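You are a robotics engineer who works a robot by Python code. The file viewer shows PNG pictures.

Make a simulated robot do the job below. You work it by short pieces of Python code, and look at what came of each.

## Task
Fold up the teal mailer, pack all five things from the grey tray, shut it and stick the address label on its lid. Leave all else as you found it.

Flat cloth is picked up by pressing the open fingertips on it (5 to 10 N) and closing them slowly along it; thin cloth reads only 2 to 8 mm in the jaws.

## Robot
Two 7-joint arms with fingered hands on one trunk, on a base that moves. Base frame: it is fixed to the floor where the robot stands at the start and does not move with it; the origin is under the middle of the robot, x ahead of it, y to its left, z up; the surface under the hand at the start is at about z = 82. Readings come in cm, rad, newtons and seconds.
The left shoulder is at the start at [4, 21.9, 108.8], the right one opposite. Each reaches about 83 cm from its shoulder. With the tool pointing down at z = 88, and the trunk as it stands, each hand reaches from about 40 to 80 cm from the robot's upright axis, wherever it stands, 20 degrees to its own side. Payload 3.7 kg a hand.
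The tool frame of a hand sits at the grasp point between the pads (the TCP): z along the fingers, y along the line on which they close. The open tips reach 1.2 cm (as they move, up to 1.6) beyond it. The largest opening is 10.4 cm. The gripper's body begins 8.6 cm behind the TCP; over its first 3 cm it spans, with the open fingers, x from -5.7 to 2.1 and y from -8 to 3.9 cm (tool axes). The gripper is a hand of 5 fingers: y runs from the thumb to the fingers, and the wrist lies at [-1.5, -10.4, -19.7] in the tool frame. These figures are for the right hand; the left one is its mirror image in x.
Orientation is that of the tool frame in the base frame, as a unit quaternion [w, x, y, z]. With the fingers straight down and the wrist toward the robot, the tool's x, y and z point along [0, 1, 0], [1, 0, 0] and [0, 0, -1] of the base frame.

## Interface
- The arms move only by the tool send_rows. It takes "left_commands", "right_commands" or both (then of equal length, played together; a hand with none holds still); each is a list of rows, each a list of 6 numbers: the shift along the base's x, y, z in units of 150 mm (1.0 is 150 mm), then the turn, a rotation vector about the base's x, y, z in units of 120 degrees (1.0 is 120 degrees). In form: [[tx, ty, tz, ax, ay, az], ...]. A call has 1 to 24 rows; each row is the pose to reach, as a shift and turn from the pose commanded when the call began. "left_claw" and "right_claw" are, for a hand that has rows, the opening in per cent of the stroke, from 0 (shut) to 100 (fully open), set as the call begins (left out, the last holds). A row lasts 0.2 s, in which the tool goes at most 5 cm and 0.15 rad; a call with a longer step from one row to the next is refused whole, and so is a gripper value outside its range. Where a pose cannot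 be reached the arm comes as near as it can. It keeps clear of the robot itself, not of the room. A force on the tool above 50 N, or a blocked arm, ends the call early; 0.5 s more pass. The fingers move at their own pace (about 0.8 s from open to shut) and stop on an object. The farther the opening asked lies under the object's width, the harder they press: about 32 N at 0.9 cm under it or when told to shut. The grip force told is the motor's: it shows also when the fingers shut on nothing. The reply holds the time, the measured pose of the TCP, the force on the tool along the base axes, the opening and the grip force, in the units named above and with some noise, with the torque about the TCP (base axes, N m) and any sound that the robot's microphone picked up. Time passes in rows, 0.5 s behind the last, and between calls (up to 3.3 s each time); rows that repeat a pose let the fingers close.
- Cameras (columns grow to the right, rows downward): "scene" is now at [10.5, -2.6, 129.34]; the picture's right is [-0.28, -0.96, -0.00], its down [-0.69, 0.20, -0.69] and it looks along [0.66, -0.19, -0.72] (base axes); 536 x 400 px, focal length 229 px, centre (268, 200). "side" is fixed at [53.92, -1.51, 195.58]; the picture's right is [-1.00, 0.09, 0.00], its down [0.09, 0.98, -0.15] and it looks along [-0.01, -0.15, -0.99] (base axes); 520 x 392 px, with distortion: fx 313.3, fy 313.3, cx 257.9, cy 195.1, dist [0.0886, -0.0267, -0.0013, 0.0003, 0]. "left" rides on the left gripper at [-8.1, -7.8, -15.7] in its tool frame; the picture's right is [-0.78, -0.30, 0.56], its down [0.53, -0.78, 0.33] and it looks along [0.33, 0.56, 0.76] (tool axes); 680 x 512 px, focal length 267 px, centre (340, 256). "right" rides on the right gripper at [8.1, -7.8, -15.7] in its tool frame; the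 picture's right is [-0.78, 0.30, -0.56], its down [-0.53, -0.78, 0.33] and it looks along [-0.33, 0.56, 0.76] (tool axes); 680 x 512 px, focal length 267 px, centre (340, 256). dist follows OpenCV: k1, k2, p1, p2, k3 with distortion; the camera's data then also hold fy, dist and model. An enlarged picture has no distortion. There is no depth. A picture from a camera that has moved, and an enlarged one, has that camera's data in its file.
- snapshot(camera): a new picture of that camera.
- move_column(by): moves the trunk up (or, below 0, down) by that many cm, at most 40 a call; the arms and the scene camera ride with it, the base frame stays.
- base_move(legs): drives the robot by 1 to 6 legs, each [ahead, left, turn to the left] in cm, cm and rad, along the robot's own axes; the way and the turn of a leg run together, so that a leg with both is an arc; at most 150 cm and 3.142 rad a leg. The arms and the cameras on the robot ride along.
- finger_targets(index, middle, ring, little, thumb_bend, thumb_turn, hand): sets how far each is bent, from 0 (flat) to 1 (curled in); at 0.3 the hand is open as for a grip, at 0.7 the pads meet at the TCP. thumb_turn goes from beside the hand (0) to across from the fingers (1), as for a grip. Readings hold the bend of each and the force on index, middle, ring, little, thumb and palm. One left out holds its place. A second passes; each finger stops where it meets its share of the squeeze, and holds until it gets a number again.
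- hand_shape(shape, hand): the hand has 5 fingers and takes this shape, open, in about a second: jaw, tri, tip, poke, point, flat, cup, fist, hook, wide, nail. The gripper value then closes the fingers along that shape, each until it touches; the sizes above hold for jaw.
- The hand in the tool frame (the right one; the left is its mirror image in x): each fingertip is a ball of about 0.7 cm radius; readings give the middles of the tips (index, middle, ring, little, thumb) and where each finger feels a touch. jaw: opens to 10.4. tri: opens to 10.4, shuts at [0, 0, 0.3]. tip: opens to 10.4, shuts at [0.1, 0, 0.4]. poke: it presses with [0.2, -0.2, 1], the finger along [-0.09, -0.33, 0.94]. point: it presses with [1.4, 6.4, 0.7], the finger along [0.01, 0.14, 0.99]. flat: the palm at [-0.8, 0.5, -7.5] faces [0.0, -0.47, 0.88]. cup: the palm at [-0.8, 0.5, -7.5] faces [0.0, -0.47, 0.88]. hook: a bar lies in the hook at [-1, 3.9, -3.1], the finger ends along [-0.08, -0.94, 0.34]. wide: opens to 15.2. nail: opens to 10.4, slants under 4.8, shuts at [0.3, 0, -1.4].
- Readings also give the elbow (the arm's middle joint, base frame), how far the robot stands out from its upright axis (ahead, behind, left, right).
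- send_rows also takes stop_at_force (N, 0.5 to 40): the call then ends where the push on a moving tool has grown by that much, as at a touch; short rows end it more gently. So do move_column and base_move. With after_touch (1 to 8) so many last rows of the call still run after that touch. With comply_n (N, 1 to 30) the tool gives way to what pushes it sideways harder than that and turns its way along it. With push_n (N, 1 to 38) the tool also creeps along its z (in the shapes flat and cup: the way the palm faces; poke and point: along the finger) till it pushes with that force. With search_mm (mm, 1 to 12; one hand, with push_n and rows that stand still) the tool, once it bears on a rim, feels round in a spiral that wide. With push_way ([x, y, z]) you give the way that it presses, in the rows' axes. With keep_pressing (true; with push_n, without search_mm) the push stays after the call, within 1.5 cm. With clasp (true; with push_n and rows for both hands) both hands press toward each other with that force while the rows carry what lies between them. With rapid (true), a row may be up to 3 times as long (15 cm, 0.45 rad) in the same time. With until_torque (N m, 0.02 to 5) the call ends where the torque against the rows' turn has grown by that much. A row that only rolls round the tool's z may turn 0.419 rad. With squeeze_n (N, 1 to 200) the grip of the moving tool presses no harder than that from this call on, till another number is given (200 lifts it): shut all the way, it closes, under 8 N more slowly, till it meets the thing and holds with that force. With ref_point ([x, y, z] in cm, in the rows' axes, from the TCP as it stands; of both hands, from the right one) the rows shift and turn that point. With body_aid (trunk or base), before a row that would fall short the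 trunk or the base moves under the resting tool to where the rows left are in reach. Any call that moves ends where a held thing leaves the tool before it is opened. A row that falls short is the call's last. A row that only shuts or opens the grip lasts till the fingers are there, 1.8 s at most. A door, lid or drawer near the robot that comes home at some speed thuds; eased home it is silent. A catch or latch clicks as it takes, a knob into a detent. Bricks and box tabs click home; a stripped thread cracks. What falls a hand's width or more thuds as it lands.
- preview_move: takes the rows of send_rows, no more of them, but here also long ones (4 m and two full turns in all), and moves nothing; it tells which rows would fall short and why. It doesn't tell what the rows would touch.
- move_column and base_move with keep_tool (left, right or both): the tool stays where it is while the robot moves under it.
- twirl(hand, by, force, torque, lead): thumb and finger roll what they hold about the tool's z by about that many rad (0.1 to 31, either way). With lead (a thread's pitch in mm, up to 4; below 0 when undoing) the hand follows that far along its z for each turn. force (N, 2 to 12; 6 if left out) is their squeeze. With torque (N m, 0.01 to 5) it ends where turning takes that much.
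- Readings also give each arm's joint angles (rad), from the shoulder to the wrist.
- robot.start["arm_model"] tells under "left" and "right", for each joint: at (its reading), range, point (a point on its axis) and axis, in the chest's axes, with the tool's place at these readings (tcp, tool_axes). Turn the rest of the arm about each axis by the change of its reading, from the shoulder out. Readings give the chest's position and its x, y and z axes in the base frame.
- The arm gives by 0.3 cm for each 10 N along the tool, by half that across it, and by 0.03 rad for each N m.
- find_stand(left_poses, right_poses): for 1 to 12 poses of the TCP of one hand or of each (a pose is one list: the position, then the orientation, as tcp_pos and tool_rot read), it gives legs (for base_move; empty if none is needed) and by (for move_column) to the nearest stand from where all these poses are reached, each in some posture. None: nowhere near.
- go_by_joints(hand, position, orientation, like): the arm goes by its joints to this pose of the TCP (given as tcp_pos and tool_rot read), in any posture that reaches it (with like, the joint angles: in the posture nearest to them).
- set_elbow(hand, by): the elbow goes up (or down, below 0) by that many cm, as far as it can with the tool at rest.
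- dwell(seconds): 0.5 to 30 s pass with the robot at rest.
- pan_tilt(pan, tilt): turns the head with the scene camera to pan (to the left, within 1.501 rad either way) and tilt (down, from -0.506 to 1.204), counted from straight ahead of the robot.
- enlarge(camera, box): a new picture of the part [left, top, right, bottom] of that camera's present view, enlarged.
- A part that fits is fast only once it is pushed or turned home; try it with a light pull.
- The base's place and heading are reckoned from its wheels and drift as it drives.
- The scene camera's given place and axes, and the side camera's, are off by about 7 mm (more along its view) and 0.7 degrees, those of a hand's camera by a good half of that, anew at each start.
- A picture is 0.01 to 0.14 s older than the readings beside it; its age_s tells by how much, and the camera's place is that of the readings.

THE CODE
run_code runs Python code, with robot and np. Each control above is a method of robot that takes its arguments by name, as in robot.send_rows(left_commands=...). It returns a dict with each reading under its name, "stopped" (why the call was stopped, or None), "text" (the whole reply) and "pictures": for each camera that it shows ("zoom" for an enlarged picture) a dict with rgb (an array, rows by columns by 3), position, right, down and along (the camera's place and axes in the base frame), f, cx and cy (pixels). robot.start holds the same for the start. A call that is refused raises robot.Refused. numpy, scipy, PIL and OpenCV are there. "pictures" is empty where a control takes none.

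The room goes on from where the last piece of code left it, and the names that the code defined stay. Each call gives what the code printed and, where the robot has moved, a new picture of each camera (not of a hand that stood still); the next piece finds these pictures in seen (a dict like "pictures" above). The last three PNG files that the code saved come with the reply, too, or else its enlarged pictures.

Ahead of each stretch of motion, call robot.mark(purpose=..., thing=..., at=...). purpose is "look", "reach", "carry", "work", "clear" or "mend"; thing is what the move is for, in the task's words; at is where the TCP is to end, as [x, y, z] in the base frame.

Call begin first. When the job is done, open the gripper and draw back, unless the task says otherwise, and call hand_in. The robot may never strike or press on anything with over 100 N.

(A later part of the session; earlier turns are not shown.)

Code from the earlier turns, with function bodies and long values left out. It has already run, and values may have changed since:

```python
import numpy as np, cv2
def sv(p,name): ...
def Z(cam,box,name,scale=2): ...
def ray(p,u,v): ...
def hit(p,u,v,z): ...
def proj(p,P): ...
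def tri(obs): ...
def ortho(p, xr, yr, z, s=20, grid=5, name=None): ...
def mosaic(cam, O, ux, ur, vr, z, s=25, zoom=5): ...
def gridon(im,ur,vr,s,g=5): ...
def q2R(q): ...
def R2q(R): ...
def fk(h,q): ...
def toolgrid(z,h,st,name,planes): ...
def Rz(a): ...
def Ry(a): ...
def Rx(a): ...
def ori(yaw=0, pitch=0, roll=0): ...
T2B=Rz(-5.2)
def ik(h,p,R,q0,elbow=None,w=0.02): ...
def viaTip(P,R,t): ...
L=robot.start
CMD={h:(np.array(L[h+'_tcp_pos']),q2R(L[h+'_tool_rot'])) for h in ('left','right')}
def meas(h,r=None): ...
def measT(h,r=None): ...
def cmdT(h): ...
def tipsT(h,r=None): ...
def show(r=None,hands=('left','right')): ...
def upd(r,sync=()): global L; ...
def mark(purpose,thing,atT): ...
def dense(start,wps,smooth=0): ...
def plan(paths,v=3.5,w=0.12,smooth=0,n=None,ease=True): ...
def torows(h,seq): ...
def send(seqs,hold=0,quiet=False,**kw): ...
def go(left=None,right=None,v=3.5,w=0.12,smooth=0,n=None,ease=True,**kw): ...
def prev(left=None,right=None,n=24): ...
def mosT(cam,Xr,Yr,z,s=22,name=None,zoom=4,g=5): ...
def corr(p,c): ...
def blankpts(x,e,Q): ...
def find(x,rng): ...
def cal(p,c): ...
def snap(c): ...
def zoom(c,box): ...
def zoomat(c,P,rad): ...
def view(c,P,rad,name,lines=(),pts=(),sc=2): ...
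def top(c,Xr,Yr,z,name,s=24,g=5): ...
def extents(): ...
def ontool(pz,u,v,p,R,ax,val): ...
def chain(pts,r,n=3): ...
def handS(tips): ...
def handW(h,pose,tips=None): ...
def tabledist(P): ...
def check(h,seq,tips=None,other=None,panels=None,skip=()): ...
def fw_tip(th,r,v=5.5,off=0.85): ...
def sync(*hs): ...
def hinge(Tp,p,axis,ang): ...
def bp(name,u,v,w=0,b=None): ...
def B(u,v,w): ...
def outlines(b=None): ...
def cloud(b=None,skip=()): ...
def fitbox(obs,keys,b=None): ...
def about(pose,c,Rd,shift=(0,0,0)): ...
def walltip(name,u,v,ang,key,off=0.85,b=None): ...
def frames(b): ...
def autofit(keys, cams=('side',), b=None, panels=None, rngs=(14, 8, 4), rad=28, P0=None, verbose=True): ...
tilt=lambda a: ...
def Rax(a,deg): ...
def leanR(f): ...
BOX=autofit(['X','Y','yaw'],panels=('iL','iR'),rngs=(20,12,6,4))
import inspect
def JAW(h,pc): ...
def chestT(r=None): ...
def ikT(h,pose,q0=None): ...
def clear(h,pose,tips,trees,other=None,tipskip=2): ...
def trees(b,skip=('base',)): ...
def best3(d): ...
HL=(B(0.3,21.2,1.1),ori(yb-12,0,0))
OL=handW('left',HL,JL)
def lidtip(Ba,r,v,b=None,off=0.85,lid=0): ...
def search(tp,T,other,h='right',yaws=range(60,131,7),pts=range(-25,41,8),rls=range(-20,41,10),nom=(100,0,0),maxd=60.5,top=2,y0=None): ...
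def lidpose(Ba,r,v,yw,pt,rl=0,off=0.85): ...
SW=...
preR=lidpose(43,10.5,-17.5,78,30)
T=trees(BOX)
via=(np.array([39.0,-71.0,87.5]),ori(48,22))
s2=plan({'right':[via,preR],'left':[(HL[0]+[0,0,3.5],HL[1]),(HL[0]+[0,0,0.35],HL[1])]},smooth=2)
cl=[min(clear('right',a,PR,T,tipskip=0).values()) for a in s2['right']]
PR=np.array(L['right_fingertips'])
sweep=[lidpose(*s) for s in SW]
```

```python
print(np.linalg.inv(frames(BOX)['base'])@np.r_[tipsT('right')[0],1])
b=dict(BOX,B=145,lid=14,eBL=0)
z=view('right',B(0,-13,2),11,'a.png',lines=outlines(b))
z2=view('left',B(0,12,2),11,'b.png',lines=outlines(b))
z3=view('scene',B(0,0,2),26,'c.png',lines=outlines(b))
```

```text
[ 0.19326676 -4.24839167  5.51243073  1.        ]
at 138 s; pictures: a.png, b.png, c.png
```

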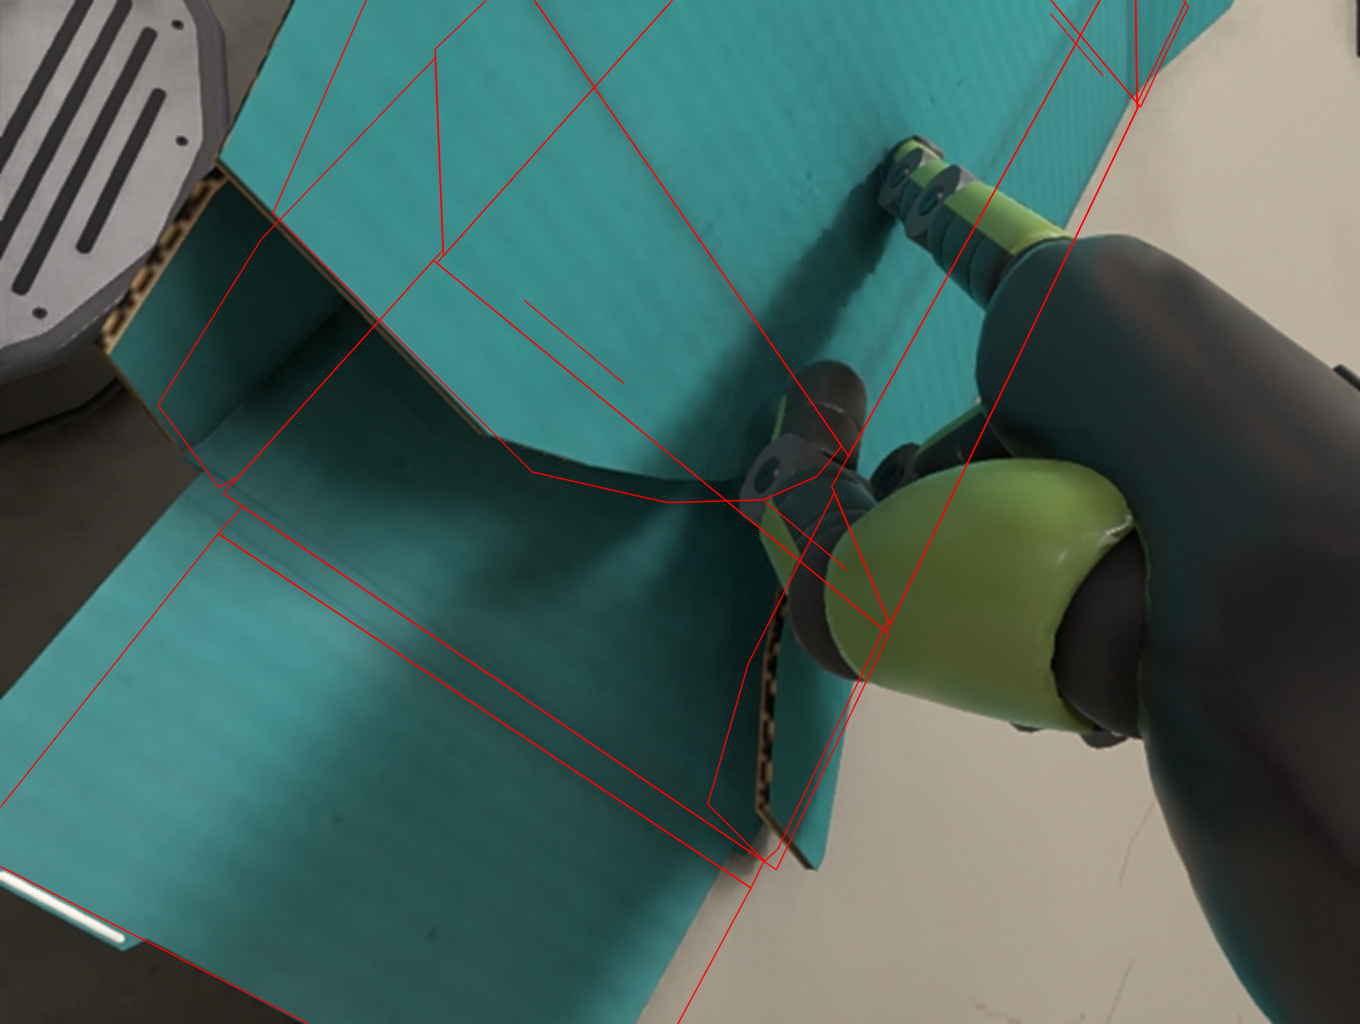

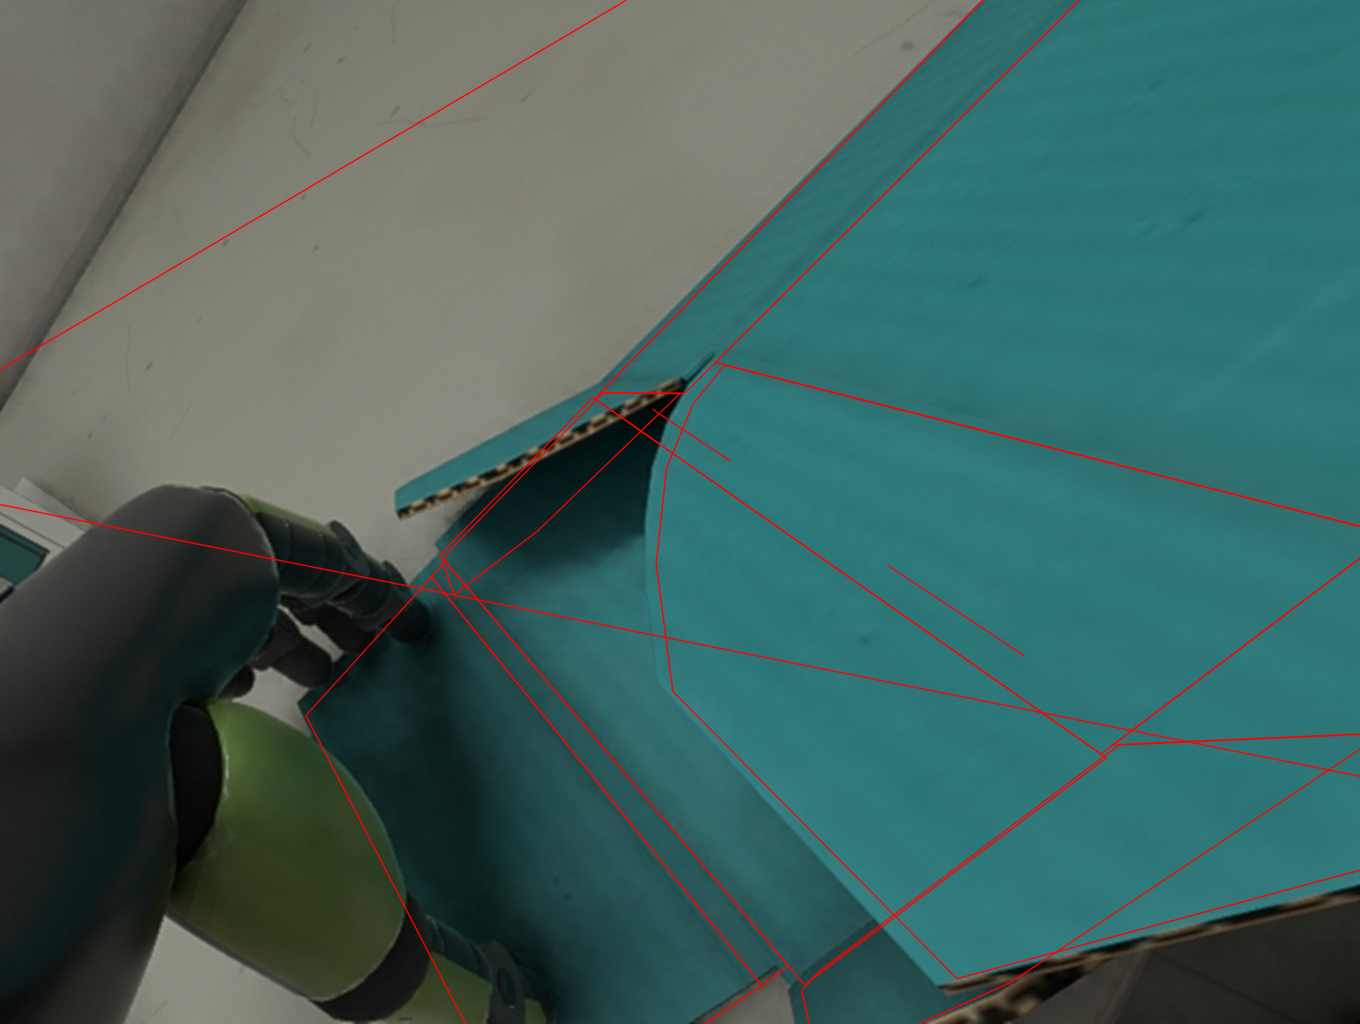

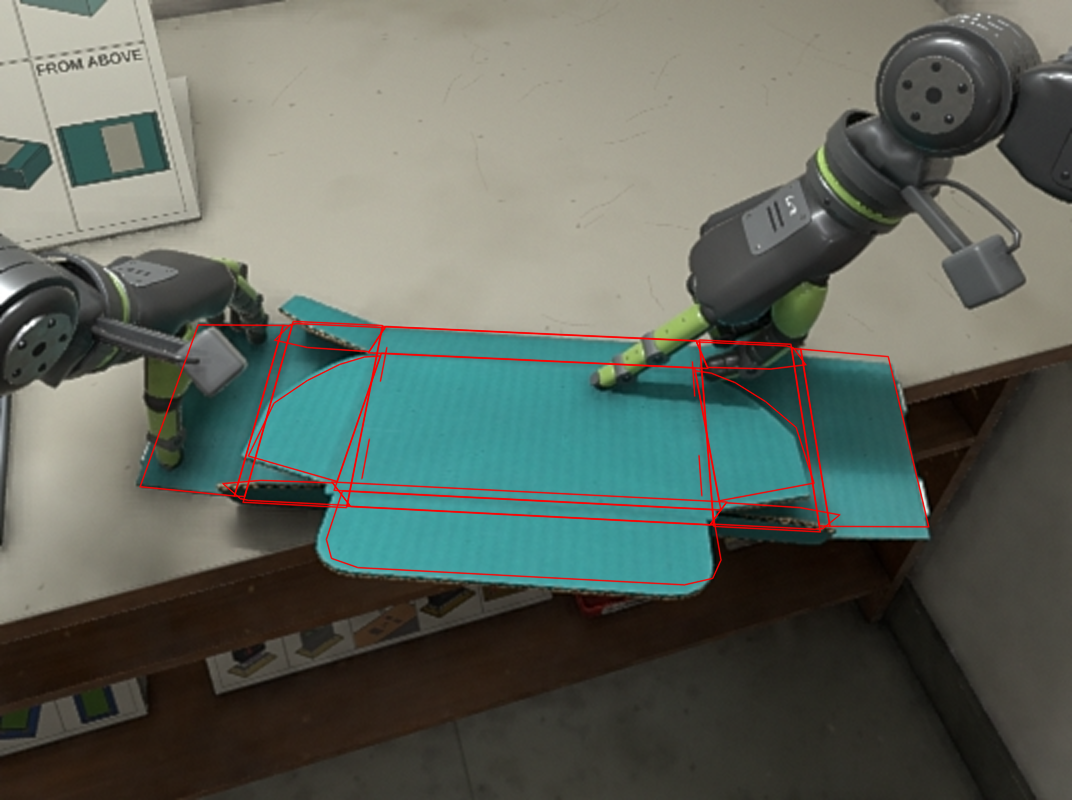

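```python
src=inspect.getsource(send).replace('>0.8','>1.8'); exec(src)
def setcmd(h,pose): CMD[h]=(T2B@pose[0],T2B@pose[1])
setcmd('right',sweep[11])
def inbox(P,b=None): return (np.linalg.inv(frames(b or BOX)['base'])@np.r_[P,1])[:3]
pz=lidpose(167,7.6,-5,96,-15)
go(right=[pz],v=0.6,w=0.03,hold=1)
print(inbox(tipsT('right')[0]),L['right_fingertips'][0])
b=dict(BOX,B=152,lid=6,eBL=-35,eBR=-30)
z=view('right',B(0,-13,2),11,'a.png',lines=outlines(b))
z2=view('left',B(0,12,2),11,'b.png',lines=outlines(b))
```

```text
t 138.8 stopped: None | chest [-11.4 -29.5 118.2]
  left T [ 43.52 -23.78  83.25] dcmd [ 0.02 -0.03 -0.07] drot 0.015 F [ 1.7 -1.3 26.7] w 9.3 ff [1.6, 9.7, 0.0, 0.1, 15.6, 0.0] elb [15.  4. 99.] q [ 0.8   0.42 -0.94  1.57  0.67 -1.14  0.31]
  right T [ 32.87 -57.98  85.59] dcmd [-0.21  0.3   0.74] drot 0.047 F [-2.8  0.5 11.4] w 5.63 ff [9.9, 0.0, 0.0, 0.0, 0.0, 0.0] elb [  7. -78. 110.] q [ 1.    1.05 -1.16  1.68  1.61 -1.21 -0.85]
  > left_touch: [[-0.75, 5.27, 0.98], [0.87, 5.93, 1.1], -, -, [-0.07, -5.88, 0.87]]
  > right_touch: [[1.24, 10.33, -2.94], -, -, -, -]
  > right joints allow a turn about the tool's z of: [3.316, -2.443]
[-0.56189797 -3.88031546  4.42077914] [1.21, 10.32, -3.35]
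at 140 s; pictures: scene, right, side, a.png, b.png
```

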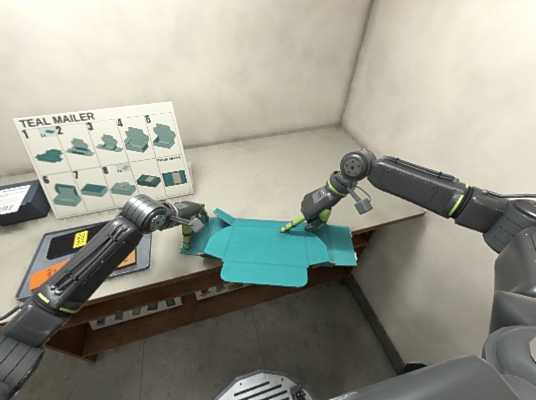

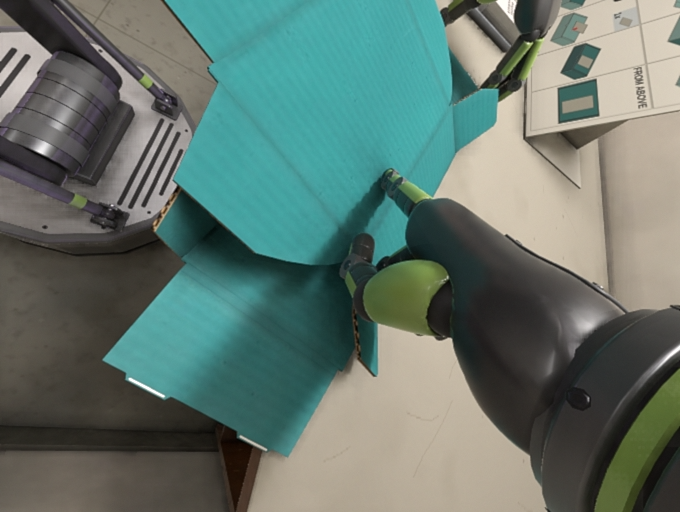

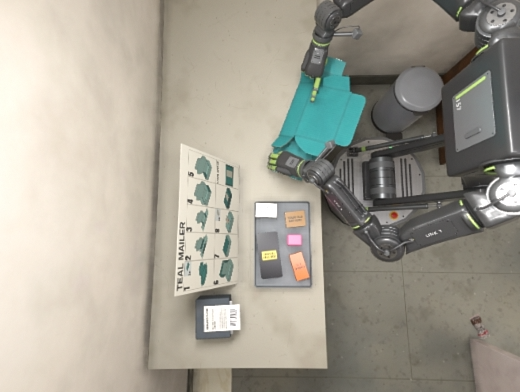

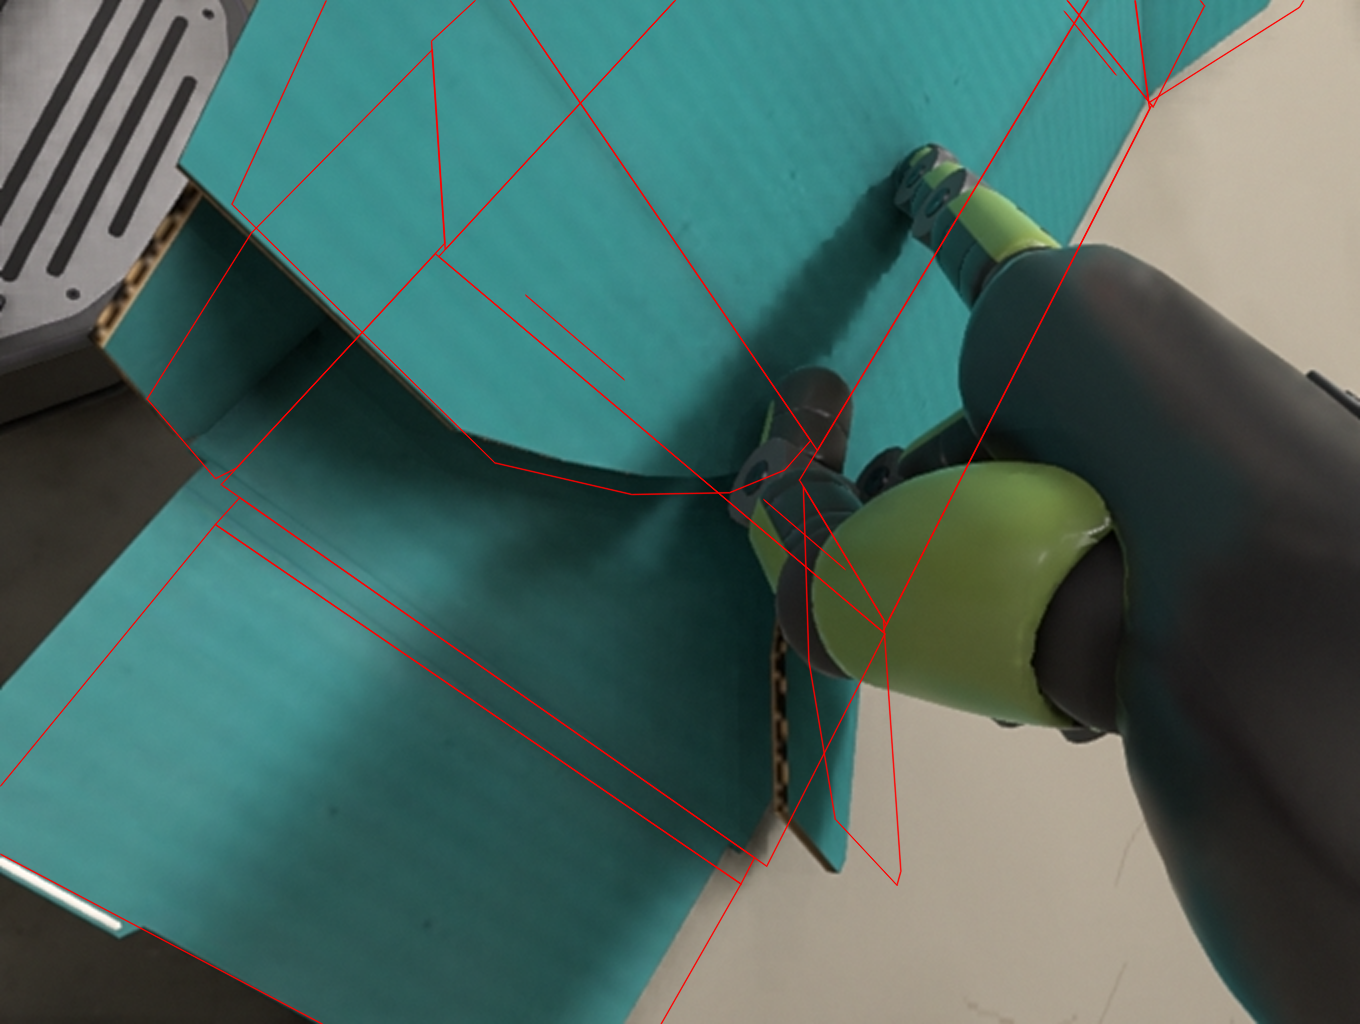

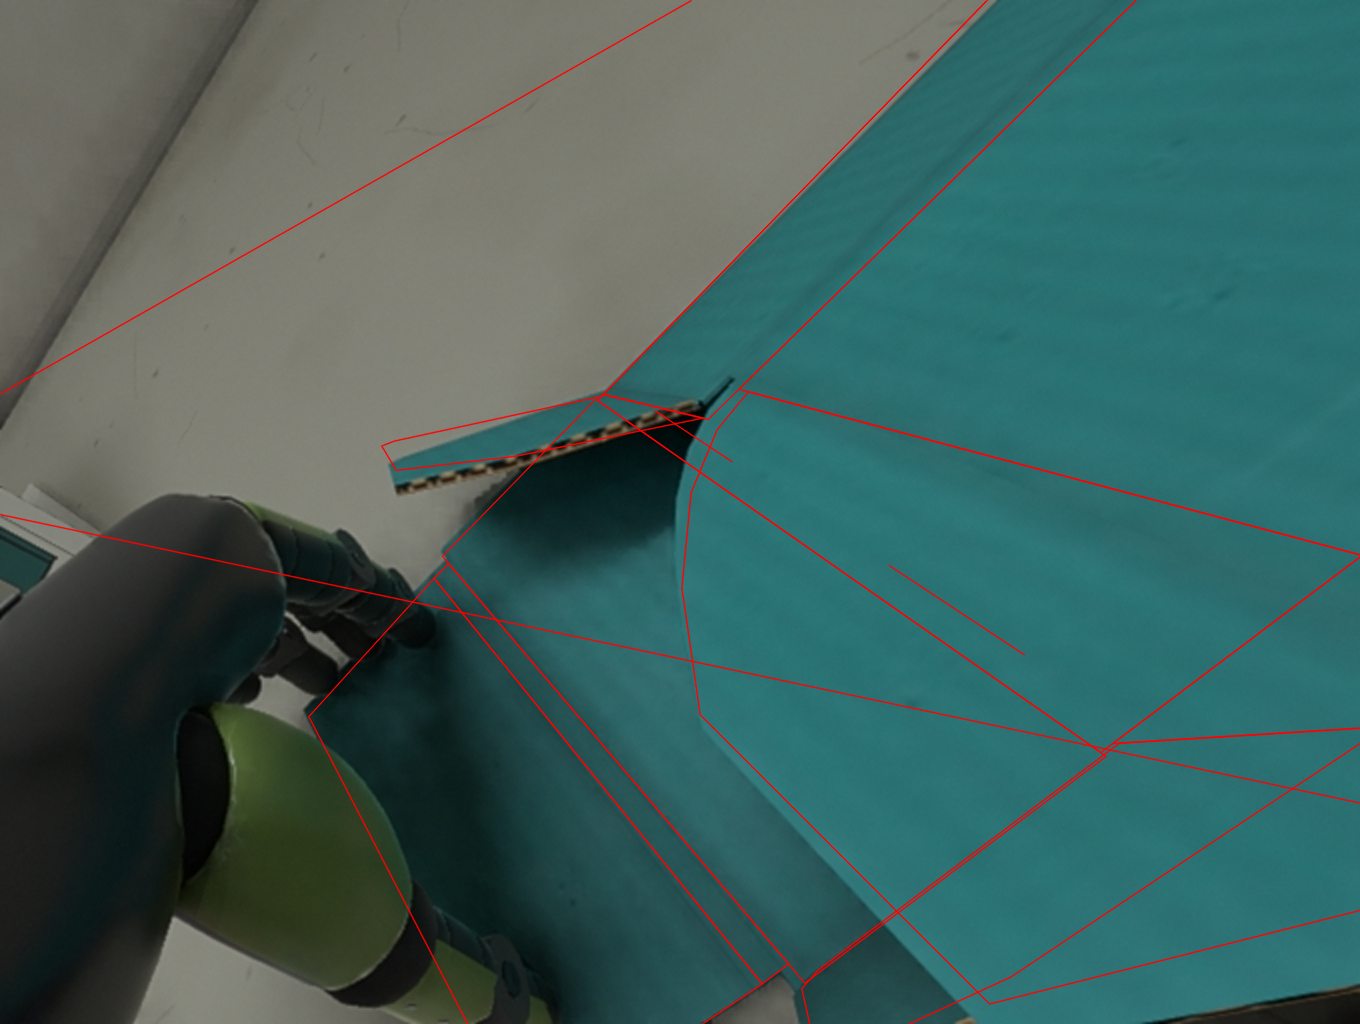

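```python
pz=lidpose(174,7.3,-4.3,96,-27,10)
print(best3(clear('right',pz,PR,trees(dict(BOX,B=172,eBR=-45)),OL)),ikT('right',pz)[1:4:2])
go(right=[pz],v=1.0,w=0.07,hold=1)
print(inbox(tipsT('right')[0]),L['right_fingertips'][0])
b=dict(BOX,B=156,lid=6,eBL=-35,eBR=-25,F=58)
z=view('right',B(0,-13,2),11,'a.png',lines=outlines(b))
z2=view('left',B(0,12,2),11,'b.png',lines=outlines(b))
```

```text
table 0.9, lid 1.0, B 1.2 (np.float64(0.0005605852054424634), np.float64(0.6250151047195402))
t 142.1 stopped: None | chest [-11.4 -29.5 118. ]
  left T [ 43.36 -23.96  83.19] dcmd [-0.14 -0.2  -0.13] drot 0.015 F [ 2.3 -1.1 26.1] w 9.25 ff [2.9, 7.7, 0.1, 0.1, 16.0, 0.0] elb [15.  4. 99.] q [ 0.8   0.42 -0.94  1.57  0.67 -1.14  0.31]
  right T [ 33.74 -57.13  86.96] dcmd [-0.01  0.36  1.23] drot 0.081 F [-3.  -5.  22.8] w 5.16 ff [22.2, 0.0, 0.0, 0.0, 0.0, 0.1] elb [ 13. -74. 109.] q [ 1.14  0.86 -1.22  1.48  1.6  -1.5  -0.79]
  > left_touch: [[-0.7, 5.42, 0.99], [0.77, 5.91, 1.07], -, -, [-0.12, -5.91, 0.95]]
  > right_touch: [[1.4, 10.13, -2.42], -, -, -, -]
  > right joints allow a turn about the tool's z of: [3.665, -2.094]
[-0.25421599 -3.54966539  3.70699874] [1.19, 9.81, -2.67]
at 144 s; pictures: scene, right, side, a.png, b.png
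```

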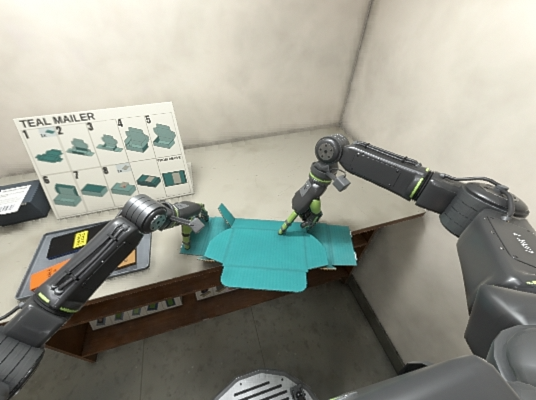

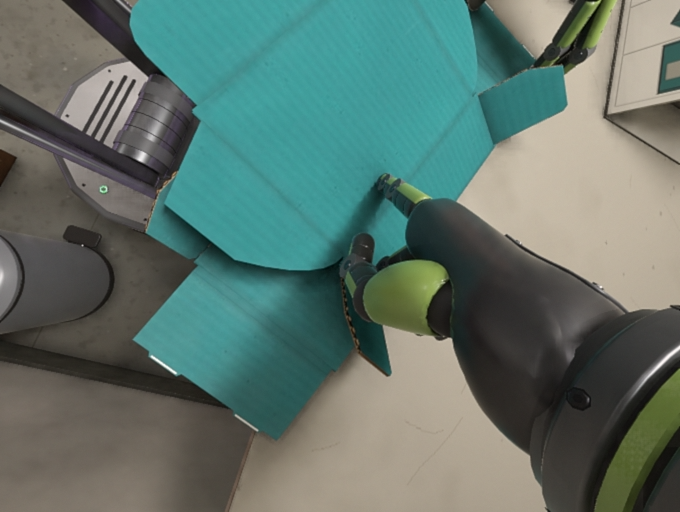

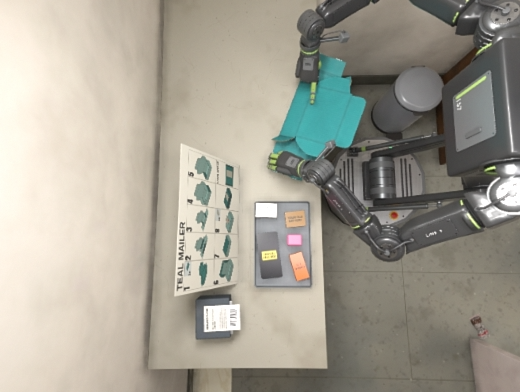

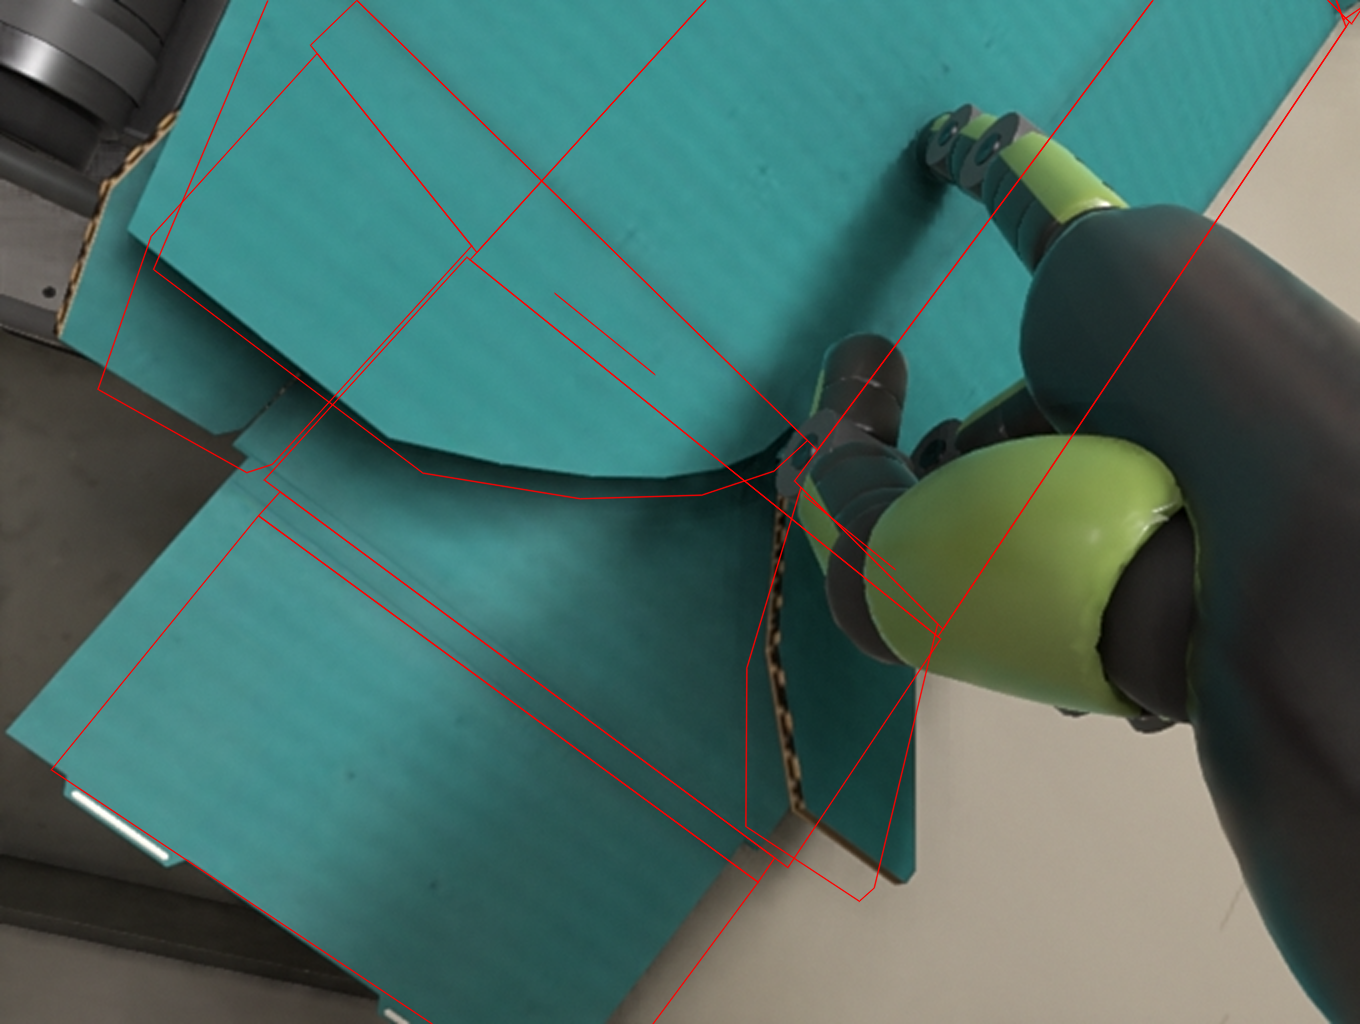

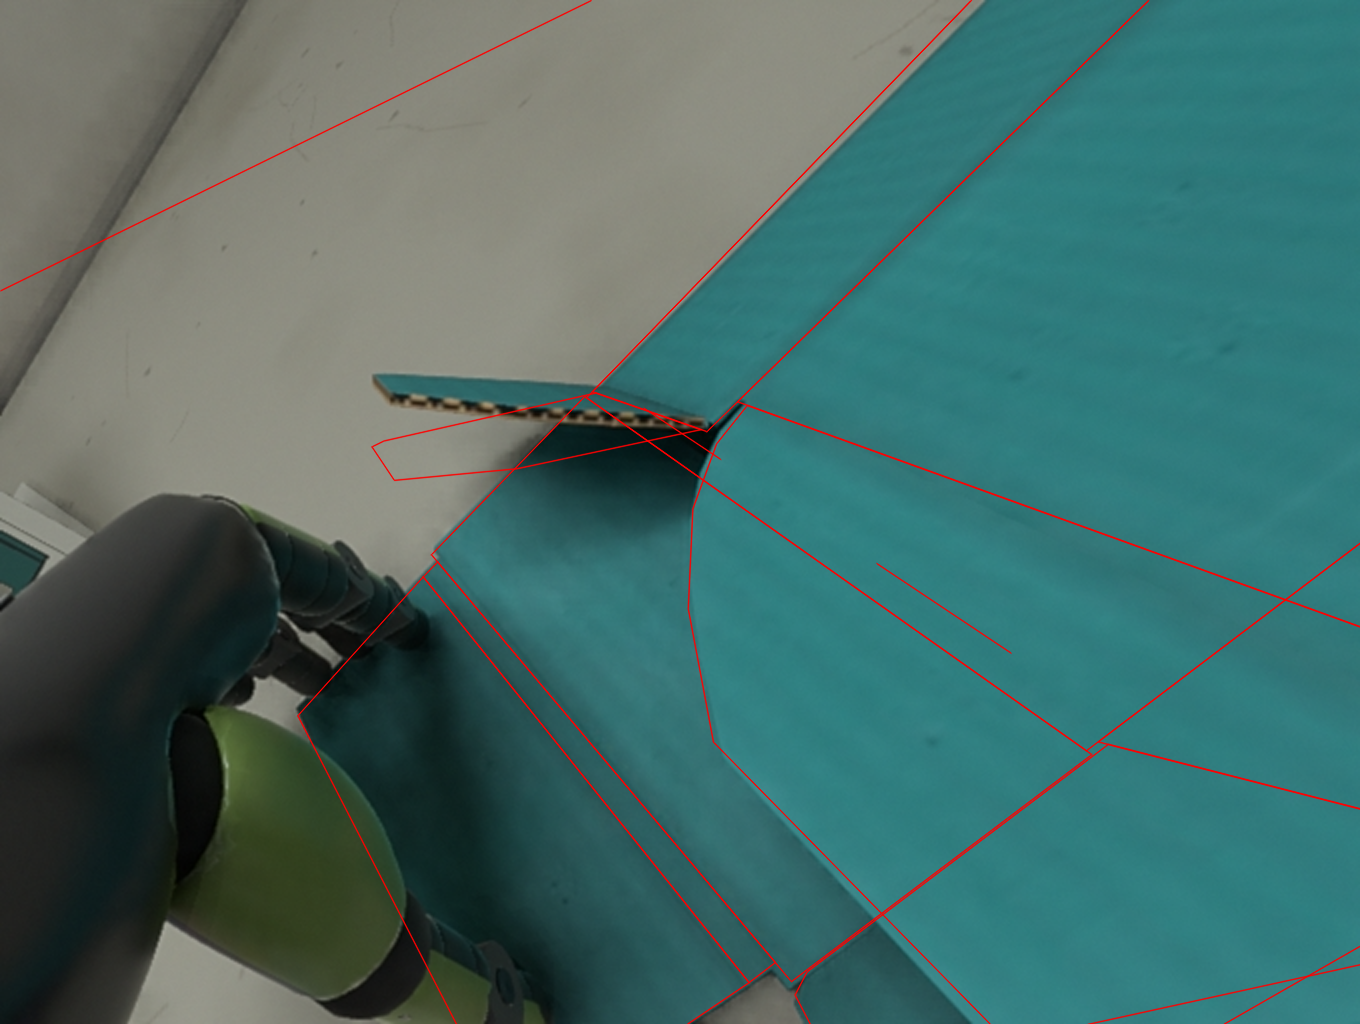

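```python
back=[lidpose(155,8.2,-4.6,98,-16,5)]+[lidpose(*s) for s in [(140,8.5,-5,104,-8),(125,8.7,-5,108,-5),(110,8.7,-5.5,110,-2),(95,8.7,-6.5,110,0),(85,8.7,-8.5,108,0),(76,8.7,-11,106,0)]]
q=None
for p in back:
    q,e,pts,mg=ikT('right',p,q); print('%.2f %.2f'%(e,mg),end=' | ')
mark('clear','teal mailer: let the back wall spring back',back[-1][0])
go(right=back,v=2.4,w=0.1,smooth=1)
b=autofit(['X','Y','yaw','F','B','lid'],cams=('side','scene'),b=dict(BOX,B=82,eBL=-15,eBR=-3,yaw=-20.5),rngs=(12,8,4))
z=view('side',bp('base',3,0,0),30,'a.png',lines=outlines(b))
z2=view('scene',bp('base',3,0,5),30,'b.png',lines=outlines(b))
```

```text
0.00 0.72 | 0.00 0.74 | 0.00 0.67 | 0.00 0.59 | 0.00 0.53 | 0.00 0.51 | 0.00 0.48 | t 147.4 stopped: None | chest [-11.2 -29.4 118.5]
  left T [ 43.46 -23.96  83.2 ] dcmd [-0.04 -0.2  -0.12] drot 0.010 F [ 0.3 -0.9 28.5] w 9.2 ff [3.0, 10.1, 0.0, 0.0, 15.6, 0.1] elb [15.  4. 99.] q [ 0.79  0.43 -0.94  1.57  0.66 -1.13  0.31]
  right T [ 42.58 -67.05  88.08] dcmd [ 0.17 -0.01  0.08] drot 0.004 F [-0.1 -0.2 -0.4] w 4.97 ff [0.1, 0.0, 0.0, 0.0, 0.1, 0.0] elb [ 15. -73. 110.] q [ 1.16  0.79 -1.05  0.77  1.86 -1.55 -1.63]
  > left_touch: [[-0.93, 5.39, 1.11], [0.82, 5.81, 1.12], -, -, [-0.1, -6.01, 0.91]]
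  > right joints allow a turn about the tool's z of: [4.189, -0.349]
{'X': 35.53, 'Y': -43.63, 'yaw': -20.54, 'F': 56.97, 'B': 100.66, 'lid': 1.85} [78, 89] med res 0.42
at 147 s; pictures: scene, right, side, a.png, b.png
```

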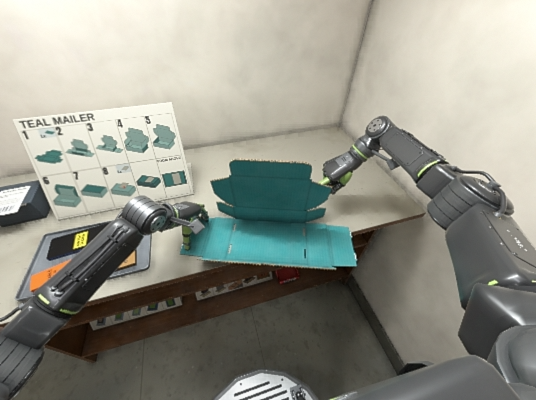

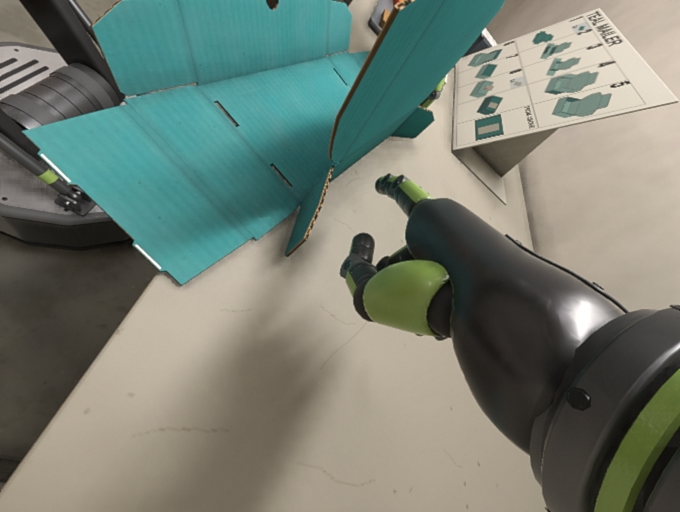

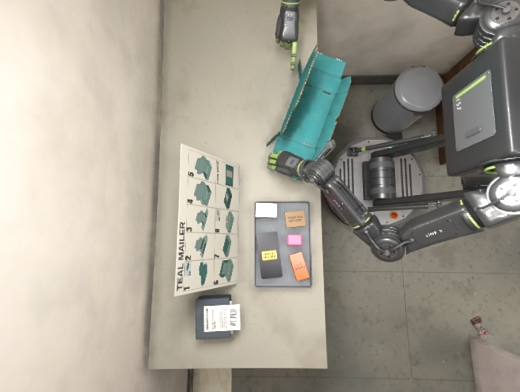

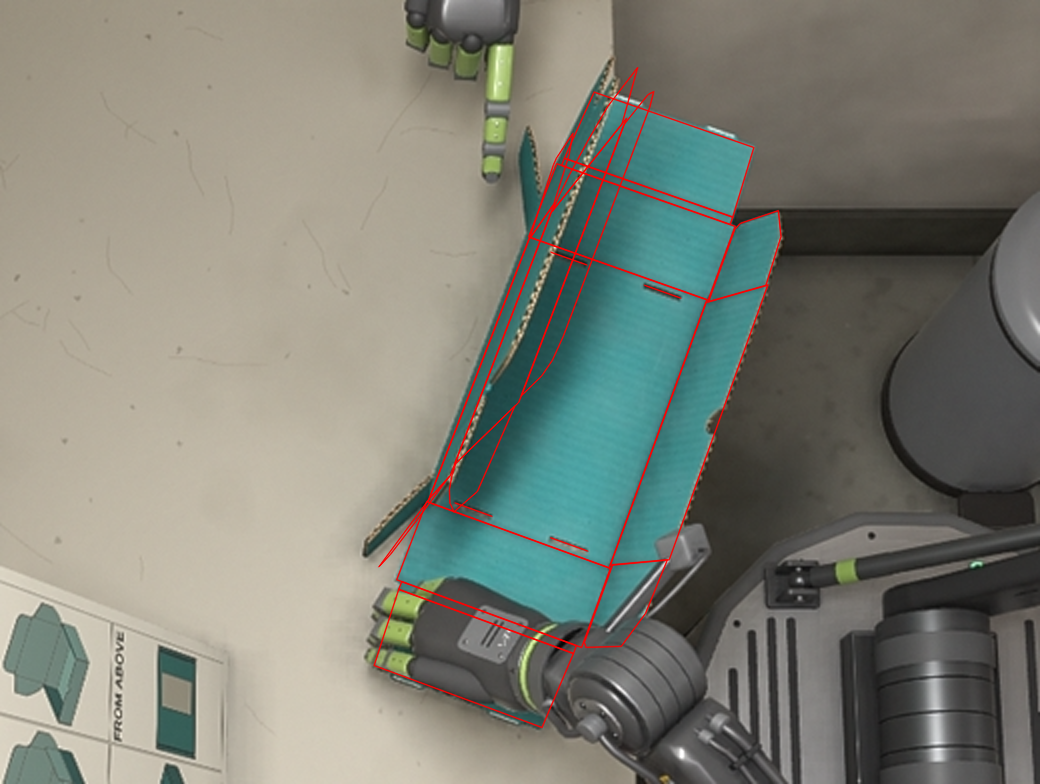

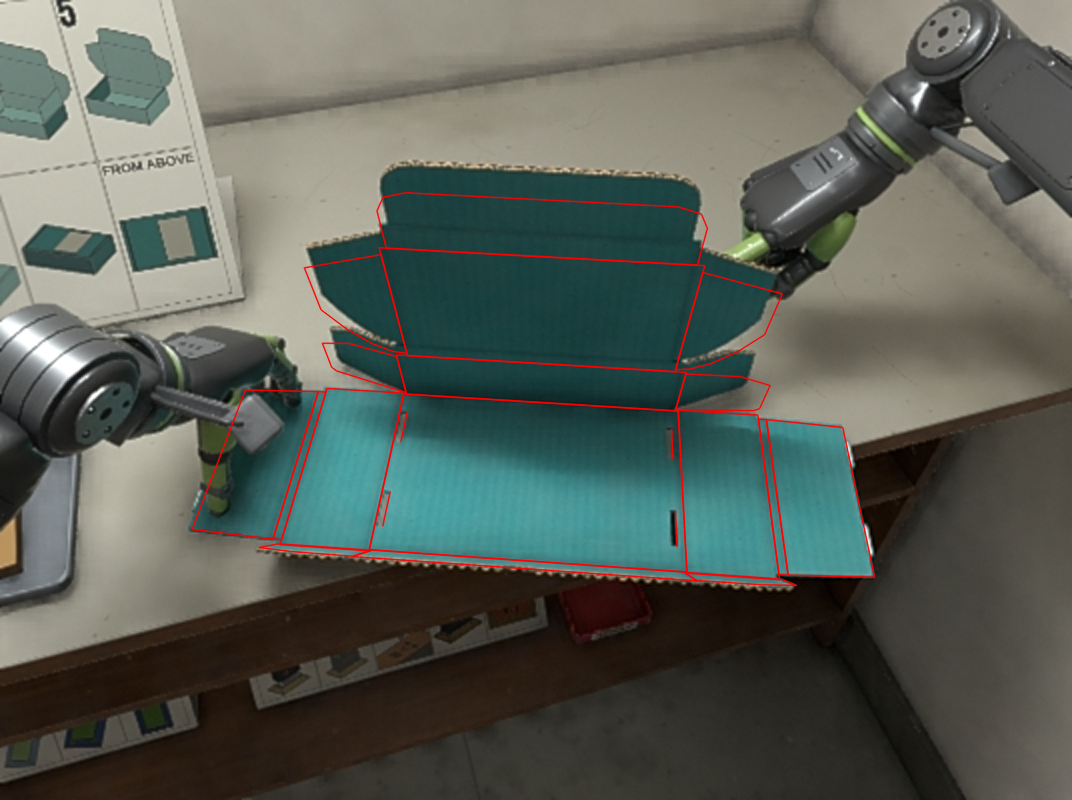

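```python
BOX.update(b); BOX.update(B=98.5,lid=0,eBL=-28,eBR=-25)
z=view('right',B(7,-13,5),9,'a.png',lines=outlines())
z2=view('left',B(7,13,5),10,'b.png',lines=outlines())
z3=view('scene',bp('base',3,0,8),30,'c.png',lines=outlines())
```

```text
at 147 s; pictures: a.png, b.png, c.png
```

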